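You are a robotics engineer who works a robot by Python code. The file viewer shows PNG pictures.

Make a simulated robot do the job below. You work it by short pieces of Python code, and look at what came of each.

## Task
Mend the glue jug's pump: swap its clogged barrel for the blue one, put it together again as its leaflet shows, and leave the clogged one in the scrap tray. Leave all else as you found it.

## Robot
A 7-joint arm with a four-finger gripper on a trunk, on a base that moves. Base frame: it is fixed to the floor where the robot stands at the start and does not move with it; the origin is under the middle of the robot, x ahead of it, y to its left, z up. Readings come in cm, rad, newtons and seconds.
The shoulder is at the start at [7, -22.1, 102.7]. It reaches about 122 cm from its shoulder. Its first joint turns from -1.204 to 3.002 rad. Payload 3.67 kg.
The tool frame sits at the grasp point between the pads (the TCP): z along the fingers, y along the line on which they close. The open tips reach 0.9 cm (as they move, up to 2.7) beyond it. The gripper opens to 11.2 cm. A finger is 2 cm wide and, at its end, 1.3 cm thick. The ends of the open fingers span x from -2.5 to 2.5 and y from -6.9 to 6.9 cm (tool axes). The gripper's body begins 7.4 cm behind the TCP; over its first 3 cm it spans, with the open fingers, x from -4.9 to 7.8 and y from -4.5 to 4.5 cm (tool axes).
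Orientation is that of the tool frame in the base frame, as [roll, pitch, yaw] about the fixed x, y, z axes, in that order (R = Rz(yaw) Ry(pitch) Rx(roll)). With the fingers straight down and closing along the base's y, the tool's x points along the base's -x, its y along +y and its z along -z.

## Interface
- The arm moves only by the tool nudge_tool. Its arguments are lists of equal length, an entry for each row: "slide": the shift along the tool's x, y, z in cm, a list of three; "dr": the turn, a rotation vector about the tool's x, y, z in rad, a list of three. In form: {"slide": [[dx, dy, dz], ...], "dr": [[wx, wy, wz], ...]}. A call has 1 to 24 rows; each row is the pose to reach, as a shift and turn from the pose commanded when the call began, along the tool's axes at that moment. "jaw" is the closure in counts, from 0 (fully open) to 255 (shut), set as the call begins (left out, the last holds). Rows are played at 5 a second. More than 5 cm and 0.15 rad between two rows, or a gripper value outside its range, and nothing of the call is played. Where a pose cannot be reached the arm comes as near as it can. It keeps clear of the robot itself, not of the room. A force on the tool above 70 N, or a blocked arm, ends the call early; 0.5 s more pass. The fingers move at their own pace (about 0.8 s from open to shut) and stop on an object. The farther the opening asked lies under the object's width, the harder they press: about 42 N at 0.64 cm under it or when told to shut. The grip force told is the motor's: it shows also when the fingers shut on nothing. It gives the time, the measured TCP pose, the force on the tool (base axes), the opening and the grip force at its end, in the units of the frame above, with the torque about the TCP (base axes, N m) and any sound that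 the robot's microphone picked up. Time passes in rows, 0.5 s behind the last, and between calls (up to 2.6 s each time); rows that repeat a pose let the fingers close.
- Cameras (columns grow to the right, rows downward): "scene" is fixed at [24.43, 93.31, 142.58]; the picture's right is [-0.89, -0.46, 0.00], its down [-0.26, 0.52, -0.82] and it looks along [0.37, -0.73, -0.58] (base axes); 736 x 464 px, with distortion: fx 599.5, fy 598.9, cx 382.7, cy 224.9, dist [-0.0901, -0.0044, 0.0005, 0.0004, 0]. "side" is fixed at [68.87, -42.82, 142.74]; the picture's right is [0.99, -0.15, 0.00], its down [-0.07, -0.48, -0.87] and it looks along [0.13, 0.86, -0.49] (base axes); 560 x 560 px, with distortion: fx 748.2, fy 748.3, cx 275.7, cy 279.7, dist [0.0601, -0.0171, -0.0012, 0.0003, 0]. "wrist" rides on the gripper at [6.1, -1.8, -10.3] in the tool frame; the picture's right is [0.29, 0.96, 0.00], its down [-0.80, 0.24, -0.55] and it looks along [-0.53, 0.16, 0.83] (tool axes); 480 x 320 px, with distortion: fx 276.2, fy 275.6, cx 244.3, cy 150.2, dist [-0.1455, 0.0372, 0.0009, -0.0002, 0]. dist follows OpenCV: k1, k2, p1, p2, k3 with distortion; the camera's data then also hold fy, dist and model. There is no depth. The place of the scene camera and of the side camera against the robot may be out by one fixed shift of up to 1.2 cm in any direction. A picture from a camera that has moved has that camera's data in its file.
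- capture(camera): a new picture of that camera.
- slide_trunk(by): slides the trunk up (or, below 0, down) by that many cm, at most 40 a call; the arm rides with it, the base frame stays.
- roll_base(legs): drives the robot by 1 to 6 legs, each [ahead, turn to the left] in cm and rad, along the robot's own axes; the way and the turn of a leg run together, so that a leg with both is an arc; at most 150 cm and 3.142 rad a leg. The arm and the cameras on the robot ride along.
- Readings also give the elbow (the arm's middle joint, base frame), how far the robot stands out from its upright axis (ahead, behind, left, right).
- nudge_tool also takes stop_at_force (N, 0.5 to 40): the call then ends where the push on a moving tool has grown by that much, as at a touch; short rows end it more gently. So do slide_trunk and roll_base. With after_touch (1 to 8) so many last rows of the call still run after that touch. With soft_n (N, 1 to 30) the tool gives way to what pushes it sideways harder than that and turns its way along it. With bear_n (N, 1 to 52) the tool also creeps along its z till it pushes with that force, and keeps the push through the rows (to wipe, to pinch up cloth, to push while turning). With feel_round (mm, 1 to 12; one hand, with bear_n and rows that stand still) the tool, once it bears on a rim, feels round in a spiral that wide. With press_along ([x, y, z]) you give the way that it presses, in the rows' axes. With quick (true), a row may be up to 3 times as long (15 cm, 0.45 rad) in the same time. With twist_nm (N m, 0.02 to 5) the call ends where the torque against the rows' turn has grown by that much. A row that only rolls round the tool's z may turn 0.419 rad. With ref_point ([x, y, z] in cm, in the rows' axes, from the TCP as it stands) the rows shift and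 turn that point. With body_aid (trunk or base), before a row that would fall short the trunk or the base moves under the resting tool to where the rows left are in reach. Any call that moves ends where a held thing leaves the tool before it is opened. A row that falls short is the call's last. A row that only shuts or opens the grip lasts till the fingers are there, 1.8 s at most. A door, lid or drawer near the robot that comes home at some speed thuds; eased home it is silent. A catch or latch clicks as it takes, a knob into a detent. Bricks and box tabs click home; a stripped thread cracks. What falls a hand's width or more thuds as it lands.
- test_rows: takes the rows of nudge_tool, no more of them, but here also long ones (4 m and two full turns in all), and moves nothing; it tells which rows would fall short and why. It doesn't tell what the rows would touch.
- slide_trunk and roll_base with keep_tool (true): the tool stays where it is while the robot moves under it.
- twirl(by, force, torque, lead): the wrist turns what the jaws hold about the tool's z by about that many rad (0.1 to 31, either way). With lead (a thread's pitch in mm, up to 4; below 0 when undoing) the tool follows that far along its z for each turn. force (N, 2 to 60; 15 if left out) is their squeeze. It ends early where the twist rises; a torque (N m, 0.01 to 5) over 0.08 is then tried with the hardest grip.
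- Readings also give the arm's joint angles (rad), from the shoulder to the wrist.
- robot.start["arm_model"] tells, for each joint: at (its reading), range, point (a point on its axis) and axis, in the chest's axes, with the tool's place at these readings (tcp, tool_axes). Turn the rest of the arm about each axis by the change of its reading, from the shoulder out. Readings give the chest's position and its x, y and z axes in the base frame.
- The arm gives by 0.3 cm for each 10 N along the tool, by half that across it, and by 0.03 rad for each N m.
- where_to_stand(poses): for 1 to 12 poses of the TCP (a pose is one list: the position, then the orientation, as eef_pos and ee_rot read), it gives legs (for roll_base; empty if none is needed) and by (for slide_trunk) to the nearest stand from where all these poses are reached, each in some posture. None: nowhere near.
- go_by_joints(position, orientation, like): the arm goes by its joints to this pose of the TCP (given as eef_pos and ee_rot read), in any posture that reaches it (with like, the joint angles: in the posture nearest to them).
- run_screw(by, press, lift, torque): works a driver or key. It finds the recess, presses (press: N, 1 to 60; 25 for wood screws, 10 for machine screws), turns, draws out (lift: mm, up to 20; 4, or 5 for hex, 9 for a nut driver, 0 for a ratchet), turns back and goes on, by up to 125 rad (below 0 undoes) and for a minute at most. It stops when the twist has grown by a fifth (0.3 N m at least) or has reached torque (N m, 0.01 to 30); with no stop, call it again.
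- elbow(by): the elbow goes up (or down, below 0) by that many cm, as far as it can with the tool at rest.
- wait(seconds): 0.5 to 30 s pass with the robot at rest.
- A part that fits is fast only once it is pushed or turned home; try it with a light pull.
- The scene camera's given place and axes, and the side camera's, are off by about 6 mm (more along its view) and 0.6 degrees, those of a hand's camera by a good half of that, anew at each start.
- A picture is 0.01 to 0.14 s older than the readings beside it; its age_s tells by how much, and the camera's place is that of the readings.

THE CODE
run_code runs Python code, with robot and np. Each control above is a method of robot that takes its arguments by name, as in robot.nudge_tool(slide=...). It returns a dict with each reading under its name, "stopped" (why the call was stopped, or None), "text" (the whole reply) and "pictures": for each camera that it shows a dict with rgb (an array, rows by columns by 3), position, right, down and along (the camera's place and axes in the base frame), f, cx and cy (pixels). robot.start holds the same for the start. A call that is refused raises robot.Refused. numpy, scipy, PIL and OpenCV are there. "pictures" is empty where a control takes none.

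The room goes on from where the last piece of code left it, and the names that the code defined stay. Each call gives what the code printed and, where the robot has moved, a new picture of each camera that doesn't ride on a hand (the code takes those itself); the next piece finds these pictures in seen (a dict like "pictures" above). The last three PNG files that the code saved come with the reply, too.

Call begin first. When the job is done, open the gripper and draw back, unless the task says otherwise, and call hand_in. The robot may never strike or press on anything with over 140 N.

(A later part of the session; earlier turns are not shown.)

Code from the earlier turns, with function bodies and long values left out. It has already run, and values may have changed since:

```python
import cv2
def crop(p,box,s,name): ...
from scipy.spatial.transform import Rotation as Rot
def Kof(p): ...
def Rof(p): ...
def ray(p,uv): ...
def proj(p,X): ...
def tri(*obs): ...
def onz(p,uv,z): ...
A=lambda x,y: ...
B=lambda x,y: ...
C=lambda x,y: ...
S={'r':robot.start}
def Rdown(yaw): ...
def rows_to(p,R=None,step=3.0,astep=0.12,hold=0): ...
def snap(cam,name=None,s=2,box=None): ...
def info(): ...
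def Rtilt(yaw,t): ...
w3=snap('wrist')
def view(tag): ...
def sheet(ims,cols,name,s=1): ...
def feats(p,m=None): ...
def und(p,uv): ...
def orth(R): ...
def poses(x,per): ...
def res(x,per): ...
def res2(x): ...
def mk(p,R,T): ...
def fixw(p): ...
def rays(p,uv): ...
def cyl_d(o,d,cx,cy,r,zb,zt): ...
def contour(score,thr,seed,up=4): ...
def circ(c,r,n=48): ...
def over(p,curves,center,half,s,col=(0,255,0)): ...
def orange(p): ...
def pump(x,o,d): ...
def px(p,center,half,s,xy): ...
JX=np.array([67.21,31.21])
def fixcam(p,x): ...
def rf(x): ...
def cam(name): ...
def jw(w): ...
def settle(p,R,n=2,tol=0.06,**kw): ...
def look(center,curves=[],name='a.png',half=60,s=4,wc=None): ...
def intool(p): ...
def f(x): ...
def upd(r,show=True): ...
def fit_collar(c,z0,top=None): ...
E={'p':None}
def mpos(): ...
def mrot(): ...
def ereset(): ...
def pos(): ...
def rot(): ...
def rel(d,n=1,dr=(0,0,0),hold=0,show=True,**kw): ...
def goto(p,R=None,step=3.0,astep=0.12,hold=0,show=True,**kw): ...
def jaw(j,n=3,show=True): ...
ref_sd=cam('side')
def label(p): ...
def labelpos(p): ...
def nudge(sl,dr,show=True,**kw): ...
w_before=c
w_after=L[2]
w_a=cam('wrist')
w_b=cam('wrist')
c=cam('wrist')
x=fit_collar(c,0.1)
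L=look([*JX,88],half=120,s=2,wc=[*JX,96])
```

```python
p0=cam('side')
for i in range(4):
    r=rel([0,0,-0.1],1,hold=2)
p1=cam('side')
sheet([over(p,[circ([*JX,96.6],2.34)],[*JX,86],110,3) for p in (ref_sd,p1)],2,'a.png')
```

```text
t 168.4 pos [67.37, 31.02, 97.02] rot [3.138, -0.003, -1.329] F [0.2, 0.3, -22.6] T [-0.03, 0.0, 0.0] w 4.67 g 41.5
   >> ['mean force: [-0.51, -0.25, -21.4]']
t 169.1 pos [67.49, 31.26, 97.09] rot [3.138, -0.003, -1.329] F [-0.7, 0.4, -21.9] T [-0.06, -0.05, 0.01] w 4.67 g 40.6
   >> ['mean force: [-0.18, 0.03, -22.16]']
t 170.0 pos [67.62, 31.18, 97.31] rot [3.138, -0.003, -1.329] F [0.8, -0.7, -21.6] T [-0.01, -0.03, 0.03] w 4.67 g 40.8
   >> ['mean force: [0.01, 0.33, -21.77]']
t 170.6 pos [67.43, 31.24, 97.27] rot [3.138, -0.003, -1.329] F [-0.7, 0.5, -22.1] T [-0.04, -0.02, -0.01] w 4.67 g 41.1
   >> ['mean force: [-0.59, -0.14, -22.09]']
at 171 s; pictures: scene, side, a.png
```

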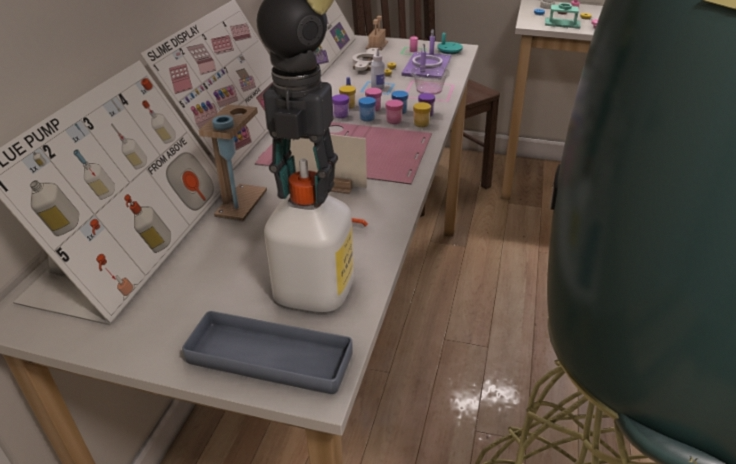

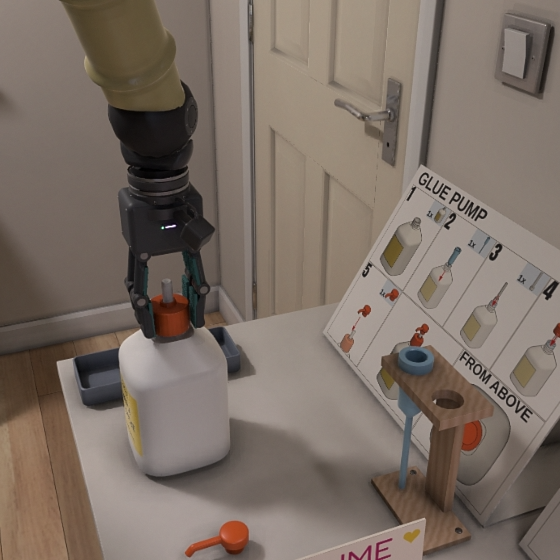

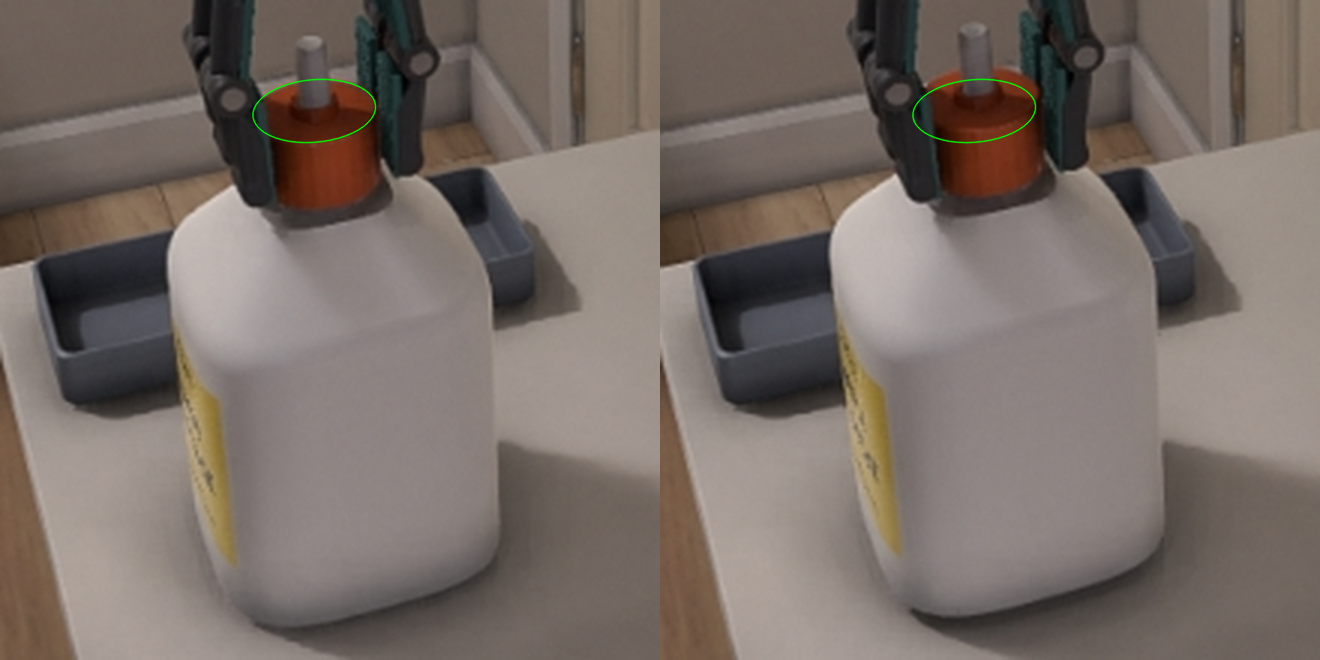

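```python
rel([0,0,1.2],10,hold=2)
jaw(jw(6.5),4); ereset()
rel([0,0,-8],4)
c=cam('wrist'); x=fit_collar(c,8.1); print(x, pos()+rot()@x[0])
a,b=cam('scene'),cam('side')
def rsq(c,h,r,z,yaw,n=8):
    pts=[]
    for k,(sx,sy) in enumerate([(1,1),(-1,1),(-1,-1),(1,-1)]):
        for t in np.linspace(0,np.pi/2,n): pts.append([sx*(h-r)+r*np.cos(t+k*np.pi/2),sy*(h-r)+r*np.sin(t+k*np.pi/2)])
    pts=np.array(pts+[pts[0]])@Rot.from_euler('z',yaw).as_matrix()[:2,:2].T+c
    return np.c_[pts,np.full(len(pts),z)]
JC=(pos()+rot()@x[0])[:2]
cv=[rsq(JC,5.7,2.8,z,0.24) for z in (77,88)]+[rsq(JC,2.6,1.3,93.0,0.24)]
sheet([over(p,cv,[*JX,86],110,3) for p in (a,b)],2,'a.png')
crop(b,(360,440,490,560),8,'b.png')
```

```text
t 173.1 pos [67.45, 31.19, 96.76] rot [3.138, -0.001, -1.329] F [1.8, -2.3, -4.1] T [-0.03, 0.09, 0.01] w 4.67 g 41.4
   >> ['mean force: [1.82, -2.63, -3.37]']
t 174.7 pos [67.41, 31.17, 96.75] rot [3.138, -0.001, -1.329] F [0.2, -0.2, 0.0] T [-0.01, 0.0, -0.01] w 6.46 g 0.1
   >> ['mean force: [0.0, -0.7, 0.0]']
t 176.0 pos [67.36, 31.17, 104.77] rot [3.139, -0.001, -1.328] F [0.0, 0.2, -0.7] T [-0.05, 0.04, -0.03] w 6.46 g 0.1
(array([-0.112, -0.174,  8.121]), np.float64(0.011014893007395887)) [67.518 31.314 96.639]
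at 176 s; pictures: scene, side, a.png, b.png
```

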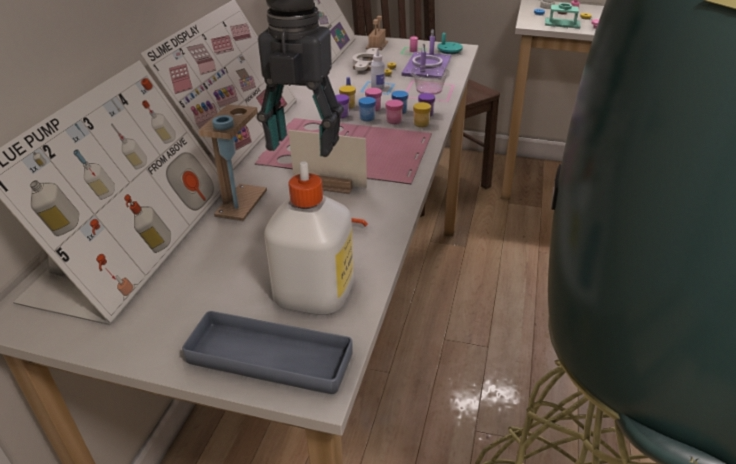

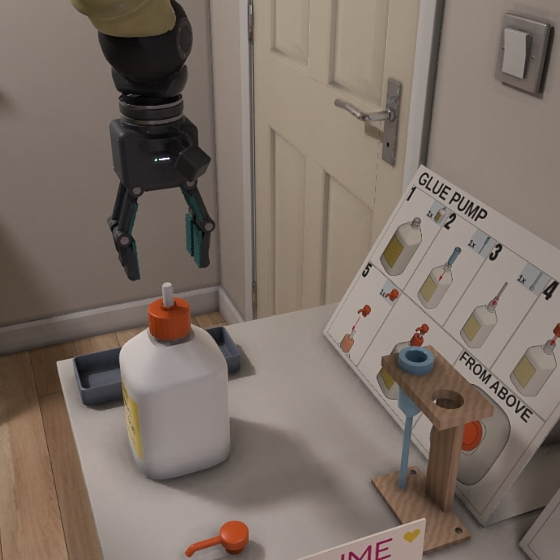

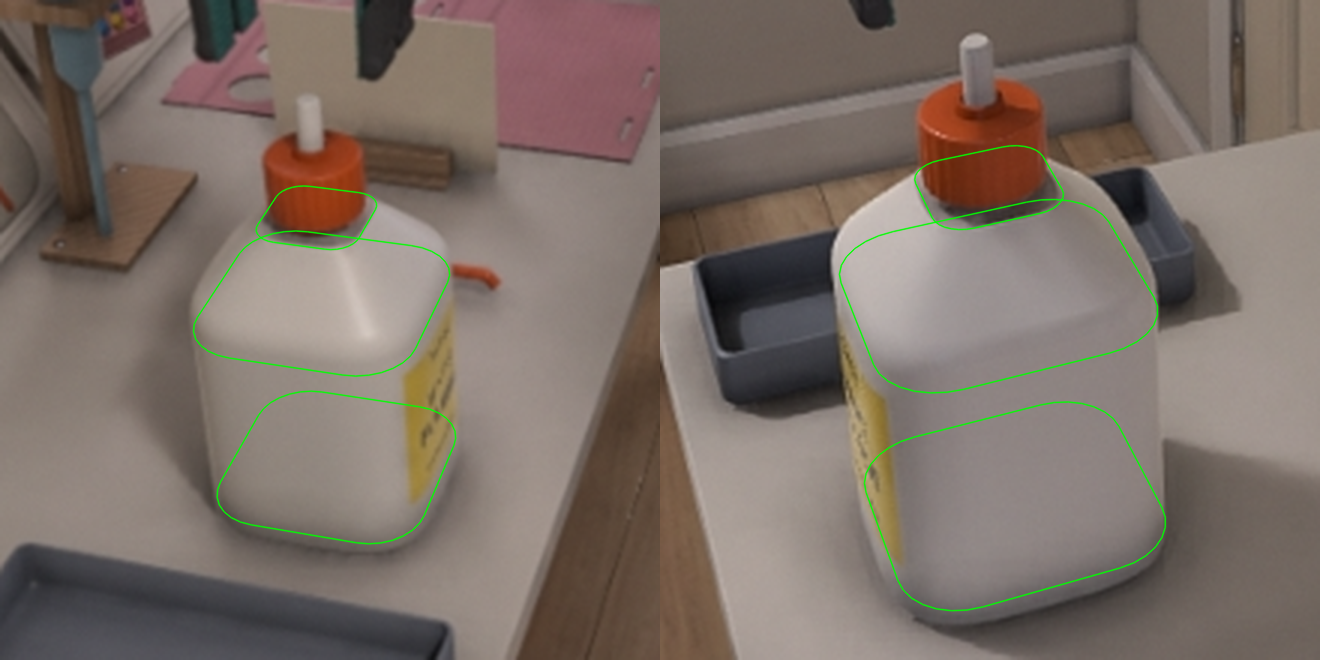

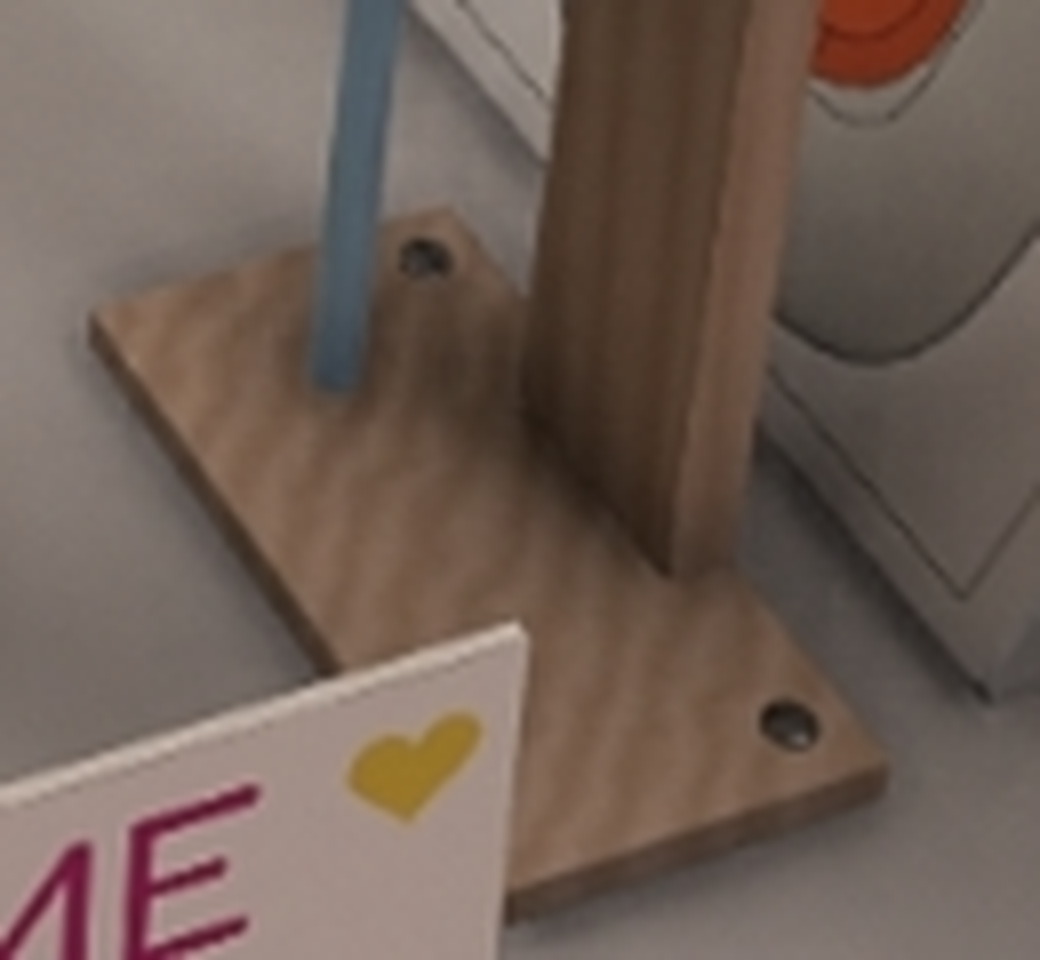

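```python
from scipy.ndimage import map_coordinates
def unwrap(p,cx,cy,r,zs,ang):
    Z,Aa=np.meshgrid(zs,ang,indexing='ij'); X=np.c_[cx+r*np.cos(Aa.ravel()),cy+r*np.sin(Aa.ravel()),Z.ravel()]
    u=proj(p,X); g=p['rgb'].astype(float)
    return np.stack([map_coordinates(g[...,k],[u[:,1],u[:,0]],order=3,mode='nearest') for k in range(3)],-1).reshape(len(zs),len(ang),3)
def topview(p,cx,cy,z,h=4,n=400):
    t=np.linspace(-h,h,n); Y,X=np.meshgrid(t,t,indexing='ij'); u=proj(p,np.c_[cx+X.ravel(),cy+Y.ravel(),np.full(X.size,z)]); g=p['rgb'].astype(float)
    return np.clip(np.stack([map_coordinates(g[...,k],[u[:,1],u[:,0]],order=1,mode='nearest') for k in range(3)],-1).reshape(n,n,3),0,255).astype(np.uint8)
goto([*JC,98.5],Rdown(-4.47),step=2,show=False); goto([*JC,96.8],Rdown(-4.47),step=1,hold=1,stop_at_force=5)
w_now=cam('wrist')
def ribs(p,z0):
    x,_=fit_collar(p,z0); q=intool(p); ang=np.linspace(-1.1,0.6,340)
    im=unwrap(q,x[0],x[1],2.33,np.linspace(x[2]+0.6,x[2]+2.4,40),ang); pr=im[...,1].mean(0); pr=pr-cv2.GaussianBlur(pr[None],(0,0),25)[0]
    sp={n:(pr*np.hanning(len(pr))*np.exp(-1j*n*ang)).sum() for n in range(14,40)}; n=max(sp,key=lambda k:abs(sp[k]))
    return x,n,{k:round(float(-np.angle(sp[k])/k),3) for k in (n-1,n,n+1)},topview(q,x[0],x[1],x[2]+3.55)
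ims=[]
for p,z0 in ((w_before,0.3),(w_now,0.2)):
    x,n,ph,tv=ribs(p,z0); print(x,n,ph)
    g=cv2.GaussianBlur(tv[...,2].astype(float),(0,0),2); gx=cv2.Sobel(g,cv2.CV_64F,1,0)
    rows=np.arange(140,260); cols=[310+np.argmax(gx[r_,310:370]) for r_ in rows]; k=np.polyfit(rows,cols,1); print('edge slope',k[0],np.std(cols-np.polyval(k,rows)))
    ims.append(tv)
sheet(ims,2,'a.png',1.5)
```

```text
t 178.5 pos [67.45, 31.36, 96.71] rot [-3.137, 0.001, -1.332] F [0.3, -0.2, -0.8] T [-0.01, 0.0, -0.02] w 6.46 g 0.1
[0.003 0.026 0.296] 24 {23: -0.107, 24: -0.113, 25: -0.119}
edge slope -0.01086881033405151 0.7009337729883192
[0.072 0.019 0.114] 24 {23: -0.119, 24: -0.124, 25: 0.122}
edge slope -0.005576776165011539 0.7703995107491056
at 179 s; pictures: scene, side, a.png
```

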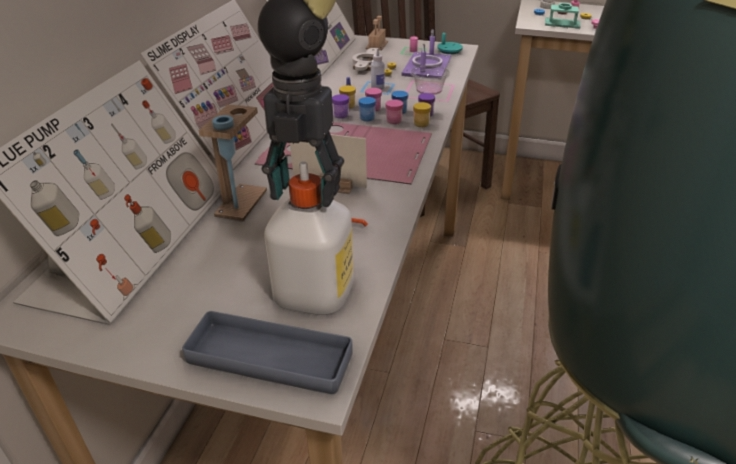

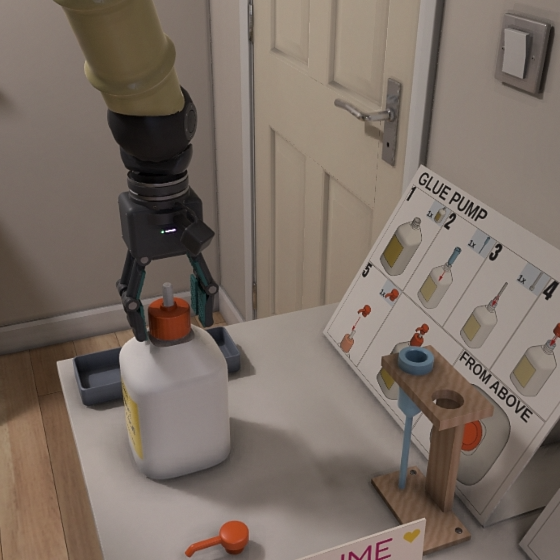

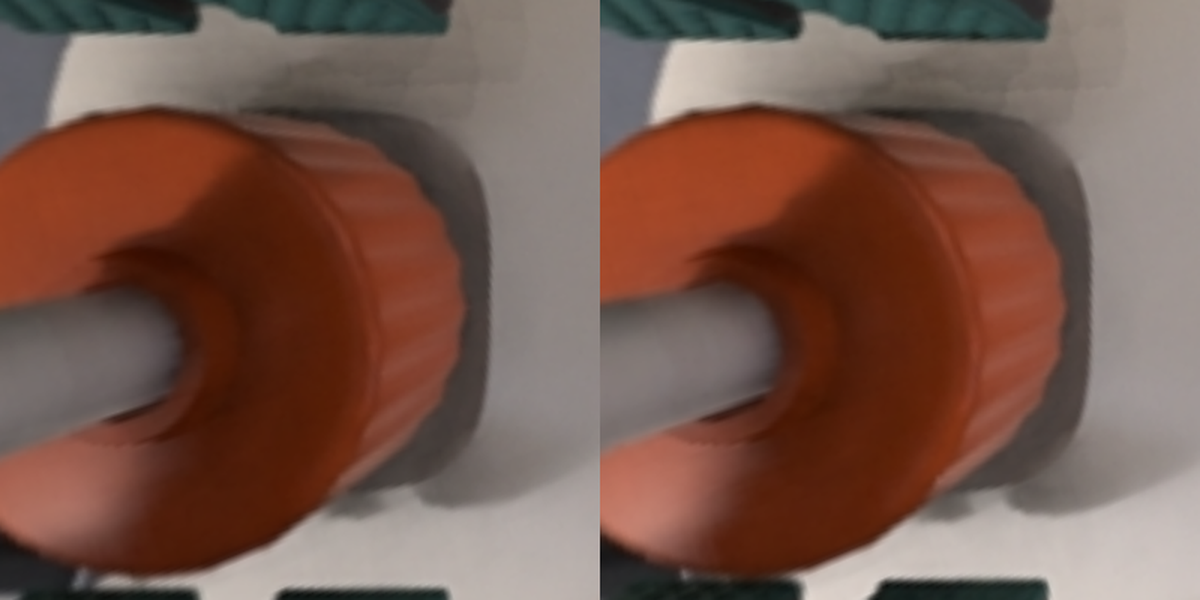

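```python
rel([0.07,0.02,-4],3)
jaw(jw(3.0),4)
rel([0,0,0.8],2)
r=rel([0,0,1.5],12,stop_at_force=4)
for i in range(3): rel([0,0,0.25],2,hold=2)
L=look([*JC,97],half=40,s=6)
```

```text
t 179.5 pos [67.34, 31.25, 100.89] rot [-3.137, 0.003, -1.333] F [-1.0, -0.1, 0.8] T [0.0, 0.04, -0.01] w 6.46 g 0.0
t 180.9 pos [67.53, 31.3, 100.79] rot [-3.137, 0.003, -1.333] F [-0.3, 1.7, -0.2] T [-0.03, -0.01, 0.05] w 3.01 g 0.0
   >> ['mean force: [-0.05, 0.25, 0.02]']
t 181.8 pos [67.57, 31.33, 100.1] rot [-3.137, 0.003, -1.332] F [-0.2, 0.1, 0.2] T [0.02, 0.0, 0.01] w 3.01 g 0.1
t 183.7 pos [67.57, 31.35, 99.37] rot [-3.137, 0.003, -1.332] F [0.1, -0.5, 2.4] T [-0.02, 0.02, 0.0] w 3.01 g 0.1
   >> ["stopped in row 7: the force on the tool changed by as much as was asked; the commanded pose now lies on the row's line, as far along as the tool got"]
t 184.6 pos [67.58, 31.35, 99.36] rot [-3.141, 0.003, -1.332] F [0.3, 0.6, 5.5] T [-0.05, 0.14, -0.02] w 3.01 g 0.0
   >> ['mean force: [0.3, 0.39, 5.73]']
t 185.5 pos [67.58, 31.35, 99.35] rot [3.141, 0.002, -1.33] F [0.5, -0.1, 10.6] T [-0.07, 0.22, 0.02] w 3.01 g 0.1
   >> ['mean force: [-0.16, -0.35, 11.37]']
t 186.4 pos [67.57, 31.35, 99.35] rot [-3.14, 0.002, -1.331] F [1.9, 0.5, 19.0] T [-0.08, 0.22, -0.04] w 3.01 g 0.5
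   >> ['mean force: [1.91, -0.26, 19.28]']
at 186 s; pictures: scene, side, a.png
```

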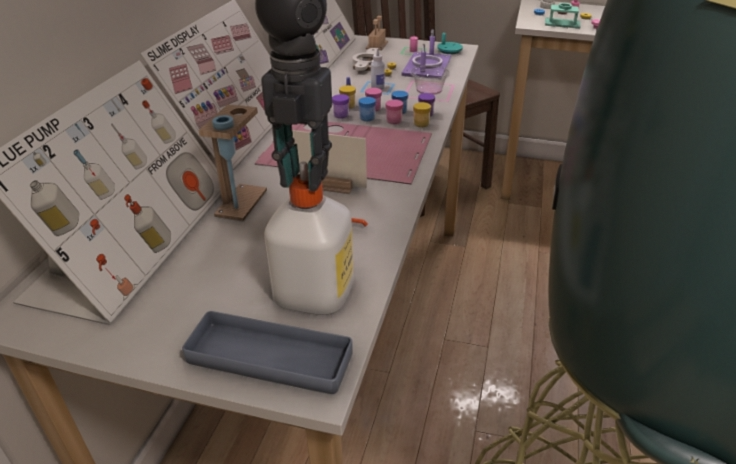

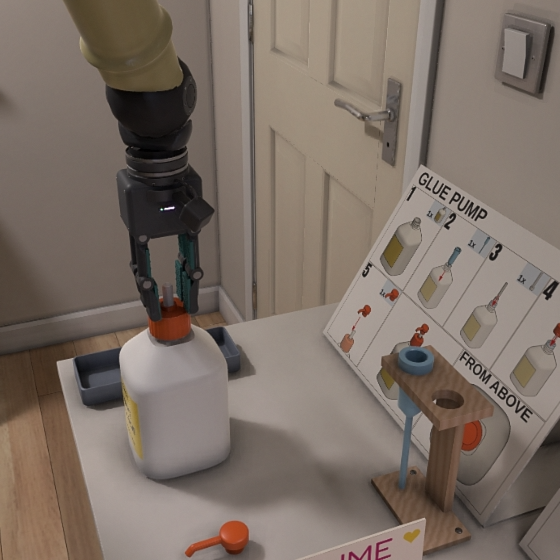

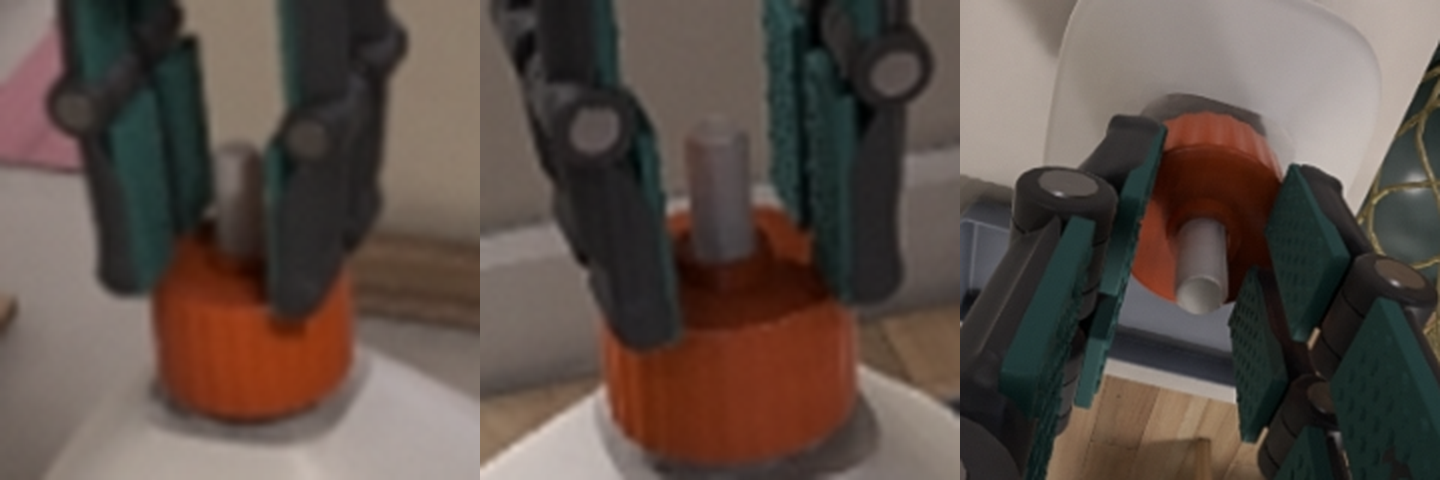

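```python
for i in range(6):
    r=rel([0,0,0.25],2,hold=2)
    if r['contact_force'][2]>50 or abs(r['width']-3.0)>0.2: break
print(labelpos(cam('scene')))
for i in range(5):
    r=rel([0,0,0],2,dr=[0,0,-0.025],hold=2)
    print(labelpos(cam('scene')))
L=look([*JC,97],half=40,s=6)
```

```text
t 187.3 pos [67.58, 31.35, 99.35] rot [3.141, 0.0, -1.331] F [0.3, -1.4, 27.6] T [-0.13, 0.27, -0.05] w 3.01 g 0.5
   >> ['mean force: [0.42, -1.73, 27.64]']
t 188.2 pos [67.57, 31.35, 99.34] rot [-3.14, 0.0, -1.33] F [0.0, -1.8, 32.5] T [-0.13, 0.29, 0.06] w 3.01 g 1.2
   >> ['mean force: [0.22, -1.76, 32.84]']
t 189.1 pos [67.56, 31.35, 99.34] rot [-3.14, 0.0, -1.33] F [-0.3, -3.1, 38.6] T [-0.17, 0.35, 0.04] w 3.06 g 1.3
   >> ['mean force: [0.48, -2.72, 37.92]']
t 190.0 pos [67.55, 31.35, 99.34] rot [-3.14, 0.0, -1.33] F [0.7, -3.6, 45.1] T [-0.2, 0.38, -0.04] w 3.06 g 2.2
   >> ['mean force: [0.58, -3.6, 45.92]']
t 190.9 pos [67.55, 31.35, 99.33] rot [-3.14, 0.0, -1.33] F [0.4, -3.9, 50.7] T [-0.22, 0.34, 0.02] w 3.08 g 3.1
   >> ['mean force: [0.07, -3.96, 50.57]']
(np.float64(339.74), np.float64(270.53), 222)
t 191.8 pos [67.55, 31.35, 99.34] rot [-3.141, -0.001, -1.322] F [0.5, -4.0, 50.8] T [-0.15, 0.23, -0.48] w 3.05 g 2.8
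   >> ['mean force: [0.44, -3.99, 50.16]']
(np.float64(339.74), np.float64(269.87), 222)
t 192.7 pos [67.55, 31.36, 99.34] rot [-3.14, -0.001, -1.294] F [1.0, -5.0, 50.1] T [-0.18, 0.26, -0.47] w 3.05 g 2.7
   >> ['mean force: [0.86, -4.2, 50.51]']
(np.float64(339.74), np.float64(270.39), 222)
t 193.6 pos [67.55, 31.36, 99.34] rot [-3.14, -0.001, -1.274] F [1.2, -5.7, 49.0] T [-0.17, 0.24, -0.41] w 3.06 g 2.9
   >> ['mean force: [1.37, -4.44, 49.94]']
(np.float64(339.78), np.float64(270.41), 223)
t 194.5 pos [67.55, 31.37, 99.34] rot [-3.139, -0.004, -1.242] F [0.4, -4.2, 50.9] T [-0.18, 0.23, -0.39] w 3.03 g 2.5
   >> ['mean force: [0.59, -4.46, 49.76]']
(np.float64(339.79), np.float64(270.08), 224)
t 195.4 pos [67.55, 31.37, 99.34] rot [-3.14, -0.001, -1.219] F [0.7, -5.6, 49.3] T [-0.24, 0.28, -0.39] w 3.03 g 2.7
   >> ['mean force: [1.26, -4.05, 50.42]']
(np.float64(339.78), np.float64(270.06), 220)
at 195 s; pictures: scene, side, a.png
```

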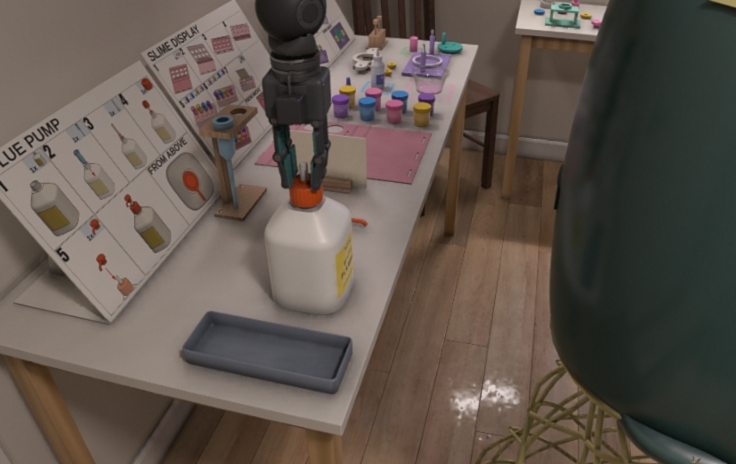

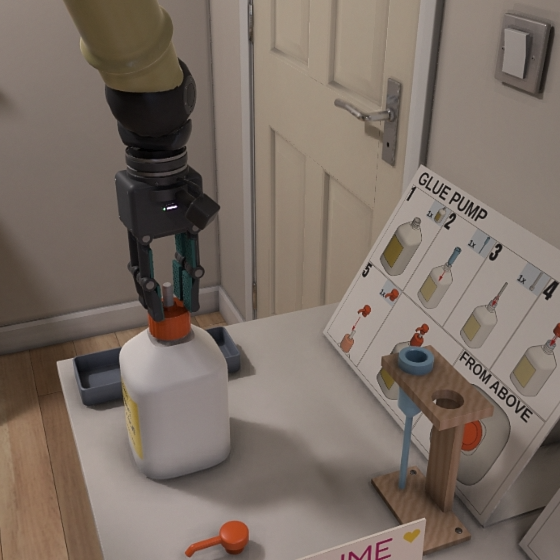

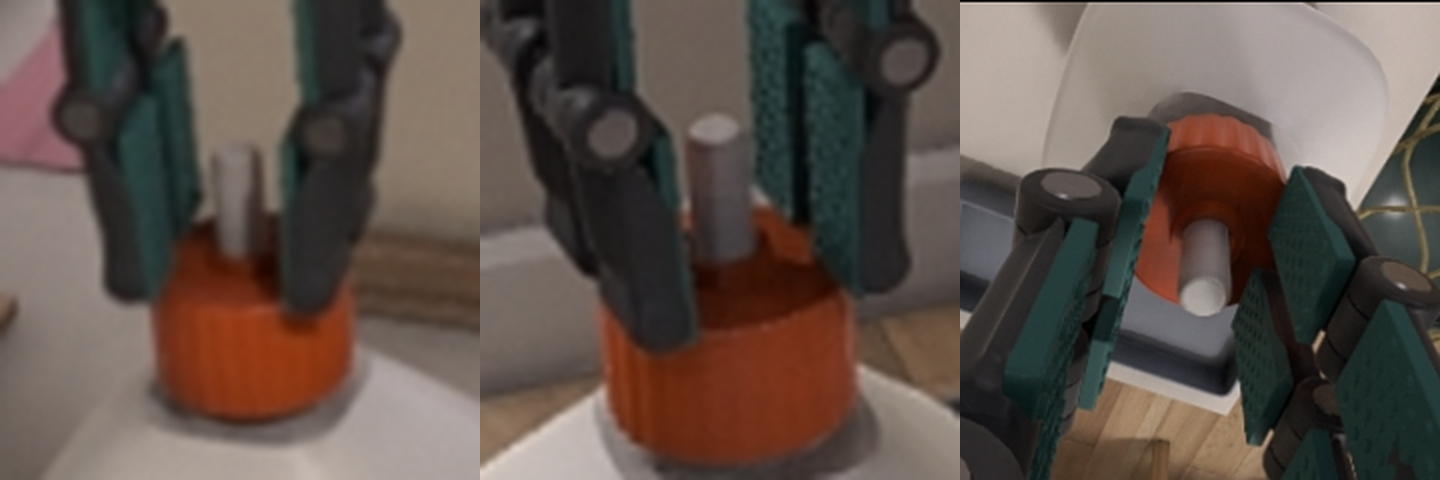

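```python
def ribphase(p,x,a0=-0.7,a1=0.3):
    q=intool(p); ang=np.linspace(a0,a1,200)
    im=unwrap(q,x[0],x[1],2.33,np.linspace(x[2]+0.6,x[2]+2.4,40),ang); pr=im[...,1].mean(0); pr=pr-cv2.GaussianBlur(pr[None],(0,0),25)[0]
    z=(pr*np.hanning(len(pr))*np.exp(-24j*ang)).sum(); return round(float(-np.angle(z)/24),3),round(abs(z),1)
x,e=fit_collar(L[2],2.7); print(x,e)
print(ribphase(w_now,[0.072,0.019,0.114]),ribphase(L[2],x),ribphase(L[2],[0,0,2.7]))
sheet([topview(intool(w_now),0.072,0.019,3.66),topview(intool(L[2]),x[0],x[1],x[2]+3.55)],2,'a.png',1.7)
```

```text
[-0.023 -0.033  2.716] 0.8510515288610556
(-0.125, np.float64(204.8)) (-0.097, np.float64(256.7)) (-0.115, np.float64(252.0))
at 195 s; pictures: a.png
```

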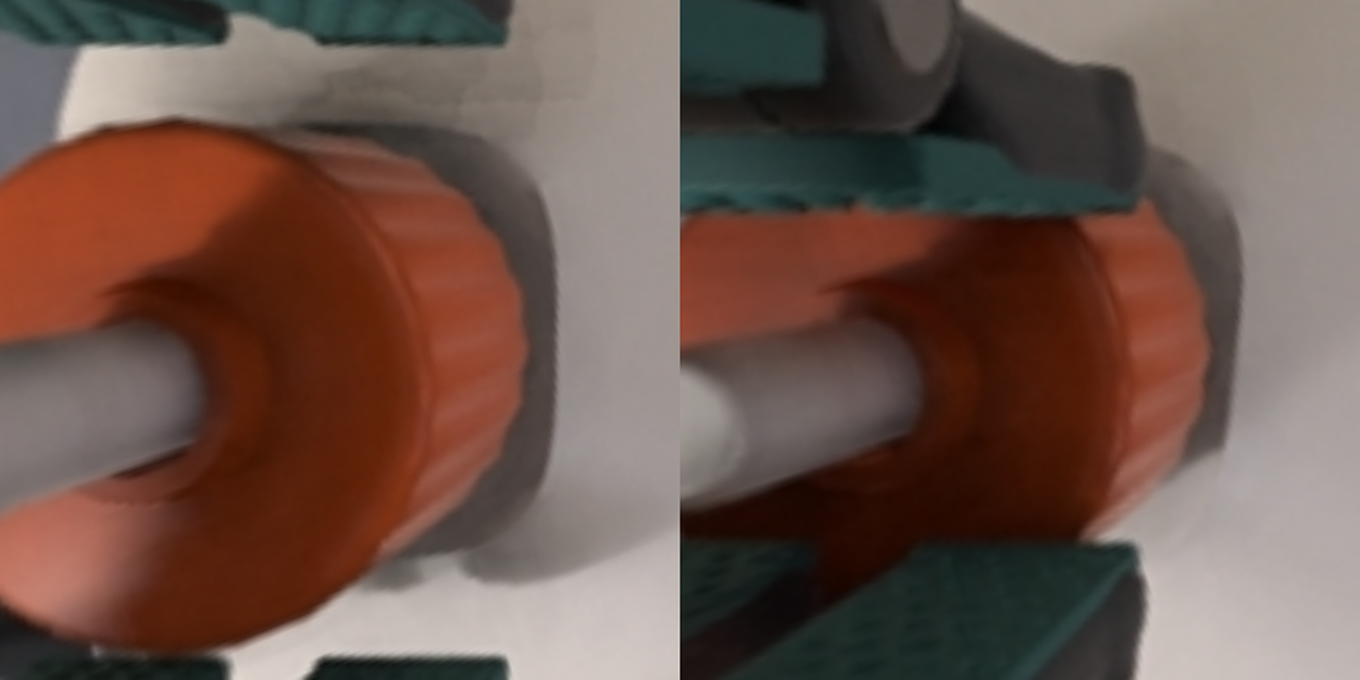

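```python
for i in range(6):
    r=rel([0,0,0],3,dr=[0,0,-0.1],hold=2)
    c=cam('wrist'); print(labelpos(cam('scene')),ribphase(c,[0,0,2.7]))
    if r['contact_force'][2]>58: break
L=look([*JC,97],half=40,s=6)
```

```text
t 196.5 pos [67.55, 31.38, 99.34] rot [-3.14, -0.002, -1.116] F [0.3, -3.1, 52.8] T [-0.21, 0.28, -0.31] w 3.03 g 2.3
   >> ['mean force: [0.1, -3.9, 52.41]']
(np.float64(339.77), np.float64(270.27), 222) (-0.116, np.float64(235.7))
t 197.6 pos [67.54, 31.38, 99.35] rot [-3.138, -0.003, -1.013] F [1.0, -4.5, 52.9] T [-0.23, 0.22, -0.26] w 3.03 g 2.8
   >> ['mean force: [0.88, -4.99, 51.7]']
(np.float64(339.77), np.float64(270.13), 220) (-0.119, np.float64(213.9))
t 198.7 pos [67.54, 31.39, 99.35] rot [-3.138, 0.0, -0.911] F [1.5, -4.3, 53.2] T [-0.3, 0.18, -0.15] w 3.03 g 2.3
   >> ['mean force: [1.03, -3.64, 52.5]']
(np.float64(339.77), np.float64(270.44), 220) (-0.119, np.float64(213.7))
t 199.8 pos [67.57, 31.4, 99.4] rot [-3.139, -0.005, -0.809] F [2.6, -6.2, 51.5] T [-0.31, 0.29, -0.11] w 3.03 g 1.8
   >> ['mean force: [1.18, -4.56, 51.87]']
(np.float64(339.7), np.float64(269.95), 220) (-0.117, np.float64(213.9))
t 200.9 pos [67.57, 31.4, 99.4] rot [-3.139, -0.003, -0.707] F [1.1, -4.3, 53.2] T [-0.29, 0.18, -0.08] w 3.03 g 1.6
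   >> ['mean force: [1.69, -3.87, 52.01]']
(np.float64(339.75), np.float64(270.09), 220) (-0.115, np.float64(193.5))
t 202.1 pos [67.59, 31.43, 99.41] rot [-3.141, -0.002, -0.609] F [-0.3, -2.8, 52.5] T [-0.36, 0.19, -0.09] w 3.03 g 1.9
   >> ['mean force: [2.0, -4.5, 51.72]']
(np.float64(339.78), np.float64(270.26), 223) (-0.102, np.float64(204.7))
at 202 s; pictures: scene, side, a.png
```

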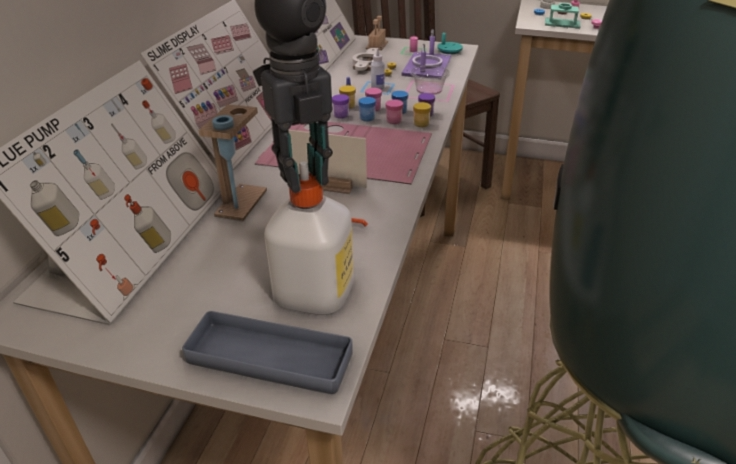

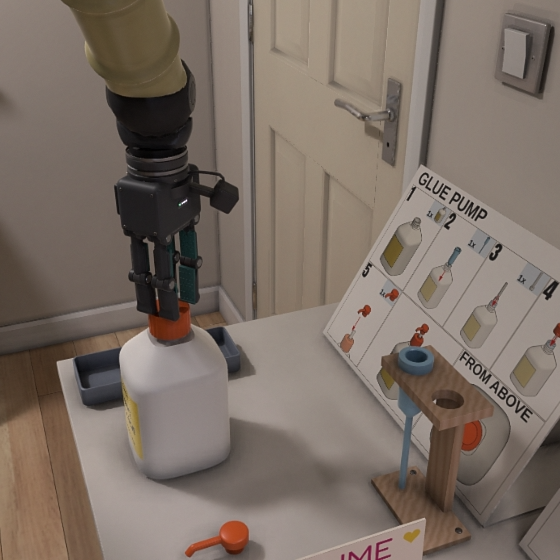

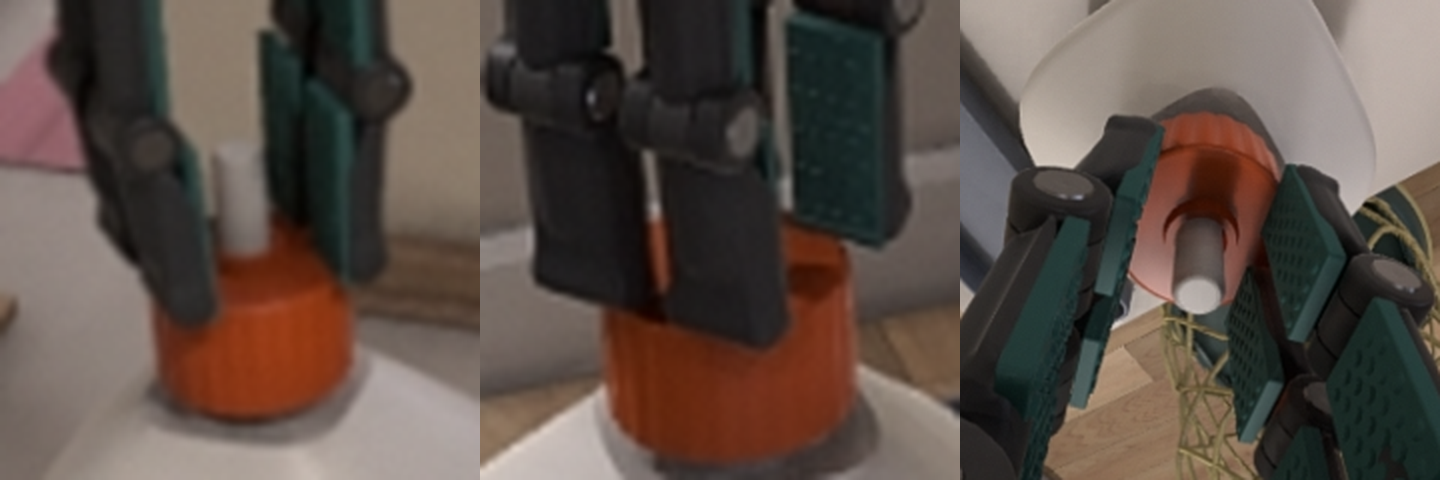

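```python
rel([0,0,-3.0],8,hold=1)
jaw(jw(6.5),3); ereset()
JC=np.array([67.52,31.33])
goto([*JC,100],Rdown(-4.47),hold=1,show=False)
goto([*JC,97.0],Rdown(-4.47),step=1,hold=1)
c=cam('wrist'); x,e=fit_collar(c,0.35); print(x,e)
rel([x[0],x[1],0],hold=1)
jaw(jw(3.9),6)
turned=0.72; log=[]
for i in range(6):
    fz=S['r']['contact_force'][2]
    dz=-(0.4*0.5/6.283+np.clip((fz+1.5)*0.02,-0.1,0.1))
    r=rel([0,0,dz],3,dr=[0,0,-0.5],hold=1); turned+=0.5
    log.append((turned,r['eef_pos'][2],r['contact_force'][2]))
    if abs(r['wrist_torque'][2])>0.2 or np.linalg.norm(r['contact_force'])>10: break
print(labelpos(cam('scene')))
L=look([*JC,96],half=40,s=6); info()
```

```text
t 204.2 pos [67.51, 31.14, 100.53] rot [-3.141, 0.002, -0.606] F [-0.6, -0.2, -0.8] T [0.02, 0.0, -0.02] w 3.01 g 0.0
t 205.4 pos [67.44, 31.31, 100.36] rot [-3.141, 0.002, -0.606] F [0.4, 0.3, 0.4] T [-0.02, 0.0, 0.01] w 6.48 g 0.1
   >> ['mean force: [-0.33, -0.04, 0.18]']
t 208.9 pos [67.48, 31.39, 97.08] rot [-3.139, 0.0, -1.327] F [0.0, 0.0, 0.2] T [0.0, -0.02, -0.03] w 6.48 g 0.0
[-0.041 -0.029  0.37 ] 0.043621771680991905
t 209.3 pos [67.49, 31.4, 97.07] rot [-3.139, 0.0, -1.327] F [-0.1, 0.3, -0.6] T [-0.01, -0.04, 0.02] w 6.48 g 0.0
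t 210.9 pos [67.43, 31.33, 97.04] rot [-3.139, 0.0, -1.327] F [-3.3, -1.3, 0.8] T [-0.02, -0.08, -0.03] w 4.63 g 40.9
   >> ['mean force: [-2.14, -0.38, 0.45]']
t 211.9 pos [67.42, 31.31, 97.07] rot [-3.138, 0.0, -0.83] F [-3.2, -1.0, -0.2] T [0.05, -0.03, -0.04] w 4.63 g 40.8
t 212.8 pos [67.43, 31.29, 97.09] rot [-3.137, 0.001, -0.329] F [-2.4, -0.4, -0.3] T [0.04, -0.03, -0.03] w 4.63 g 40.8
t 213.7 pos [67.52, 31.33, 96.98] rot [-3.135, -0.001, 0.172] F [-3.4, 0.2, 0.0] T [0.24, 0.09, 0.0] w 4.63 g 41.0
t 214.6 pos [67.67, 31.3, 97.11] rot [-3.136, 0.001, 0.669] F [0.6, -1.9, -3.4] T [0.27, 0.13, 0.01] w 4.63 g 40.6
t 215.6 pos [67.68, 31.3, 97.13] rot [-3.134, 0.002, 1.171] F [2.3, -3.0, -2.2] T [0.07, 0.43, -0.04] w 4.63 g 41.0
t 216.6 pos [67.7, 31.32, 97.16] rot [-3.133, 0.002, 1.672] F [2.1, -1.4, -4.9] T [-0.05, 0.3, -0.01] w 4.63 g 40.5
(np.float64(339.6), np.float64(269.24), 184)
{'joint angles': [2.229, 0.539, 0.869, 2.232, 1.878, 1.007, -0.133], 'elbow': [63.16, -9.67, 144.38], 'trunk travel left (down, up)': [-62.7, 21.3], 'robot x, y, heading': [11.82, 30.42, 0.139], 'stands out': [60.4, 28.0, 30.0, 55.8]}
at 217 s; pictures: scene, side, a.png
```

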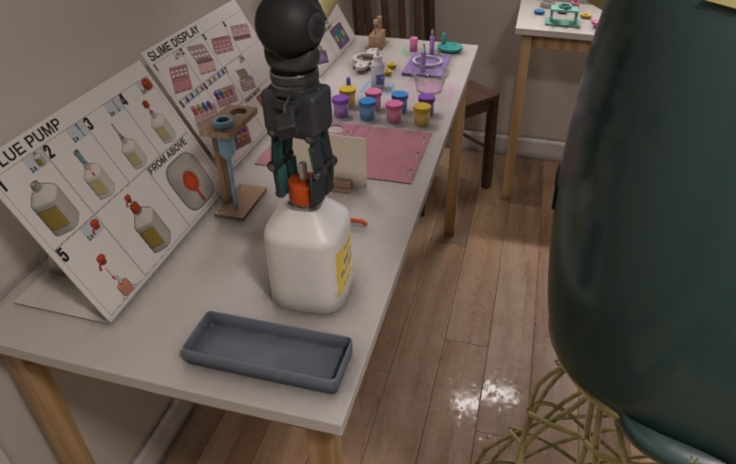

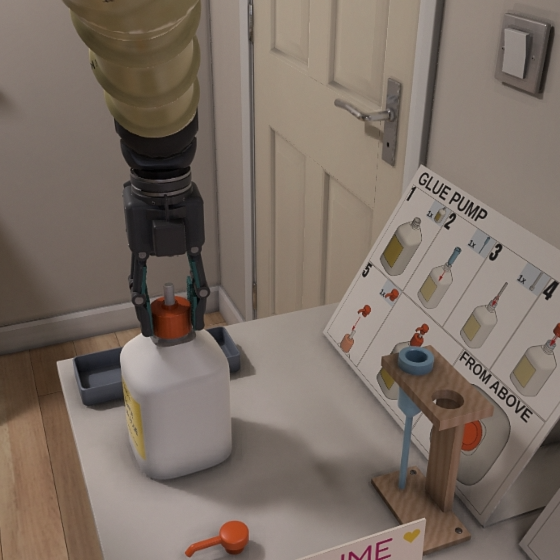

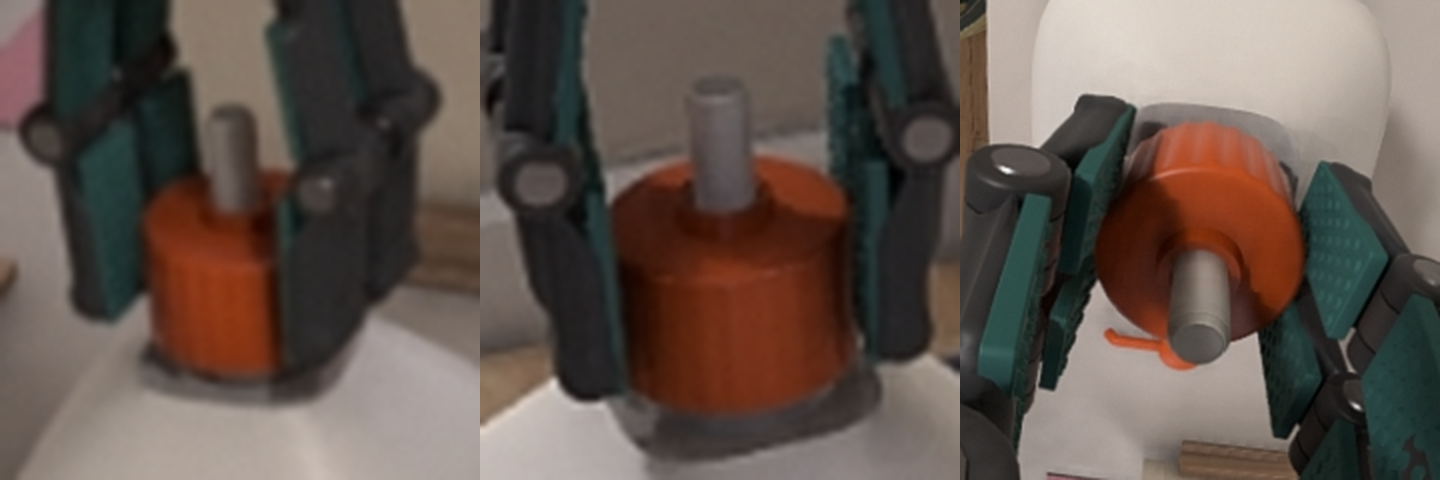

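```python
def unscrew(n,step=0.5):
    global turned
    for i in range(n):
        F=np.array(S['r']['contact_force']); Ft=rot().T@F
        dz=-(0.35*step/6.283+np.clip((F[2]+3.5)*0.02,-0.1,0.1))
        r=rel([Ft[0]*0.008,Ft[1]*0.008,dz],3,dr=[0,0,-step],hold=1); turned+=step
        log.append((turned,r['eef_pos'][2],r['contact_force'][2]))
        if abs(r['wrist_torque'][2])>0.2 or np.linalg.norm(r['contact_force'])>10 or r['stopped']: break
    print('turned',turned)
unscrew(5); info()
L=look([*JC,96],half=40,s=6)
```

```text
t 217.5 pos [67.63, 31.29, 97.16] rot [-3.131, 0.002, 2.173] F [1.6, 2.4, -1.1] T [-0.19, 0.3, -0.04] w 4.63 g 41.1
t 218.4 pos [67.63, 31.3, 97.19] rot [-3.131, 0.002, 2.668] F [-1.1, -0.6, -4.0] T [-0.36, 0.09, -0.04] w 4.63 g 40.6
t 219.3 pos [67.6, 31.31, 97.21] rot [-3.131, 0.002, -3.111] F [-0.3, -0.1, -5.8] T [-0.5, 0.12, -0.02] w 4.63 g 40.3
t 220.2 pos [67.56, 31.28, 97.27] rot [-3.13, 0.003, -2.608] F [-1.8, 0.7, -3.5] T [-0.21, -0.16, -0.04] w 4.63 g 40.8
t 221.1 pos [67.55, 31.27, 97.3] rot [-3.13, 0.002, -2.113] F [0.1, -1.6, -4.7] T [-0.32, -0.22, -0.04] w 4.63 g 41.1
turned 6.22
{'joint angles': [2.068, 0.632, 1.058, 2.241, 1.763, 1.18, -2.56], 'elbow': [65.06, -13.35, 137.26], 'trunk travel left (down, up)': [-62.7, 21.3], 'robot x, y, heading': [11.82, 30.42, 0.139], 'stands out': [59.8, 28.0, 30.0, 59.5]}
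at 221 s; pictures: scene, side, a.png
```

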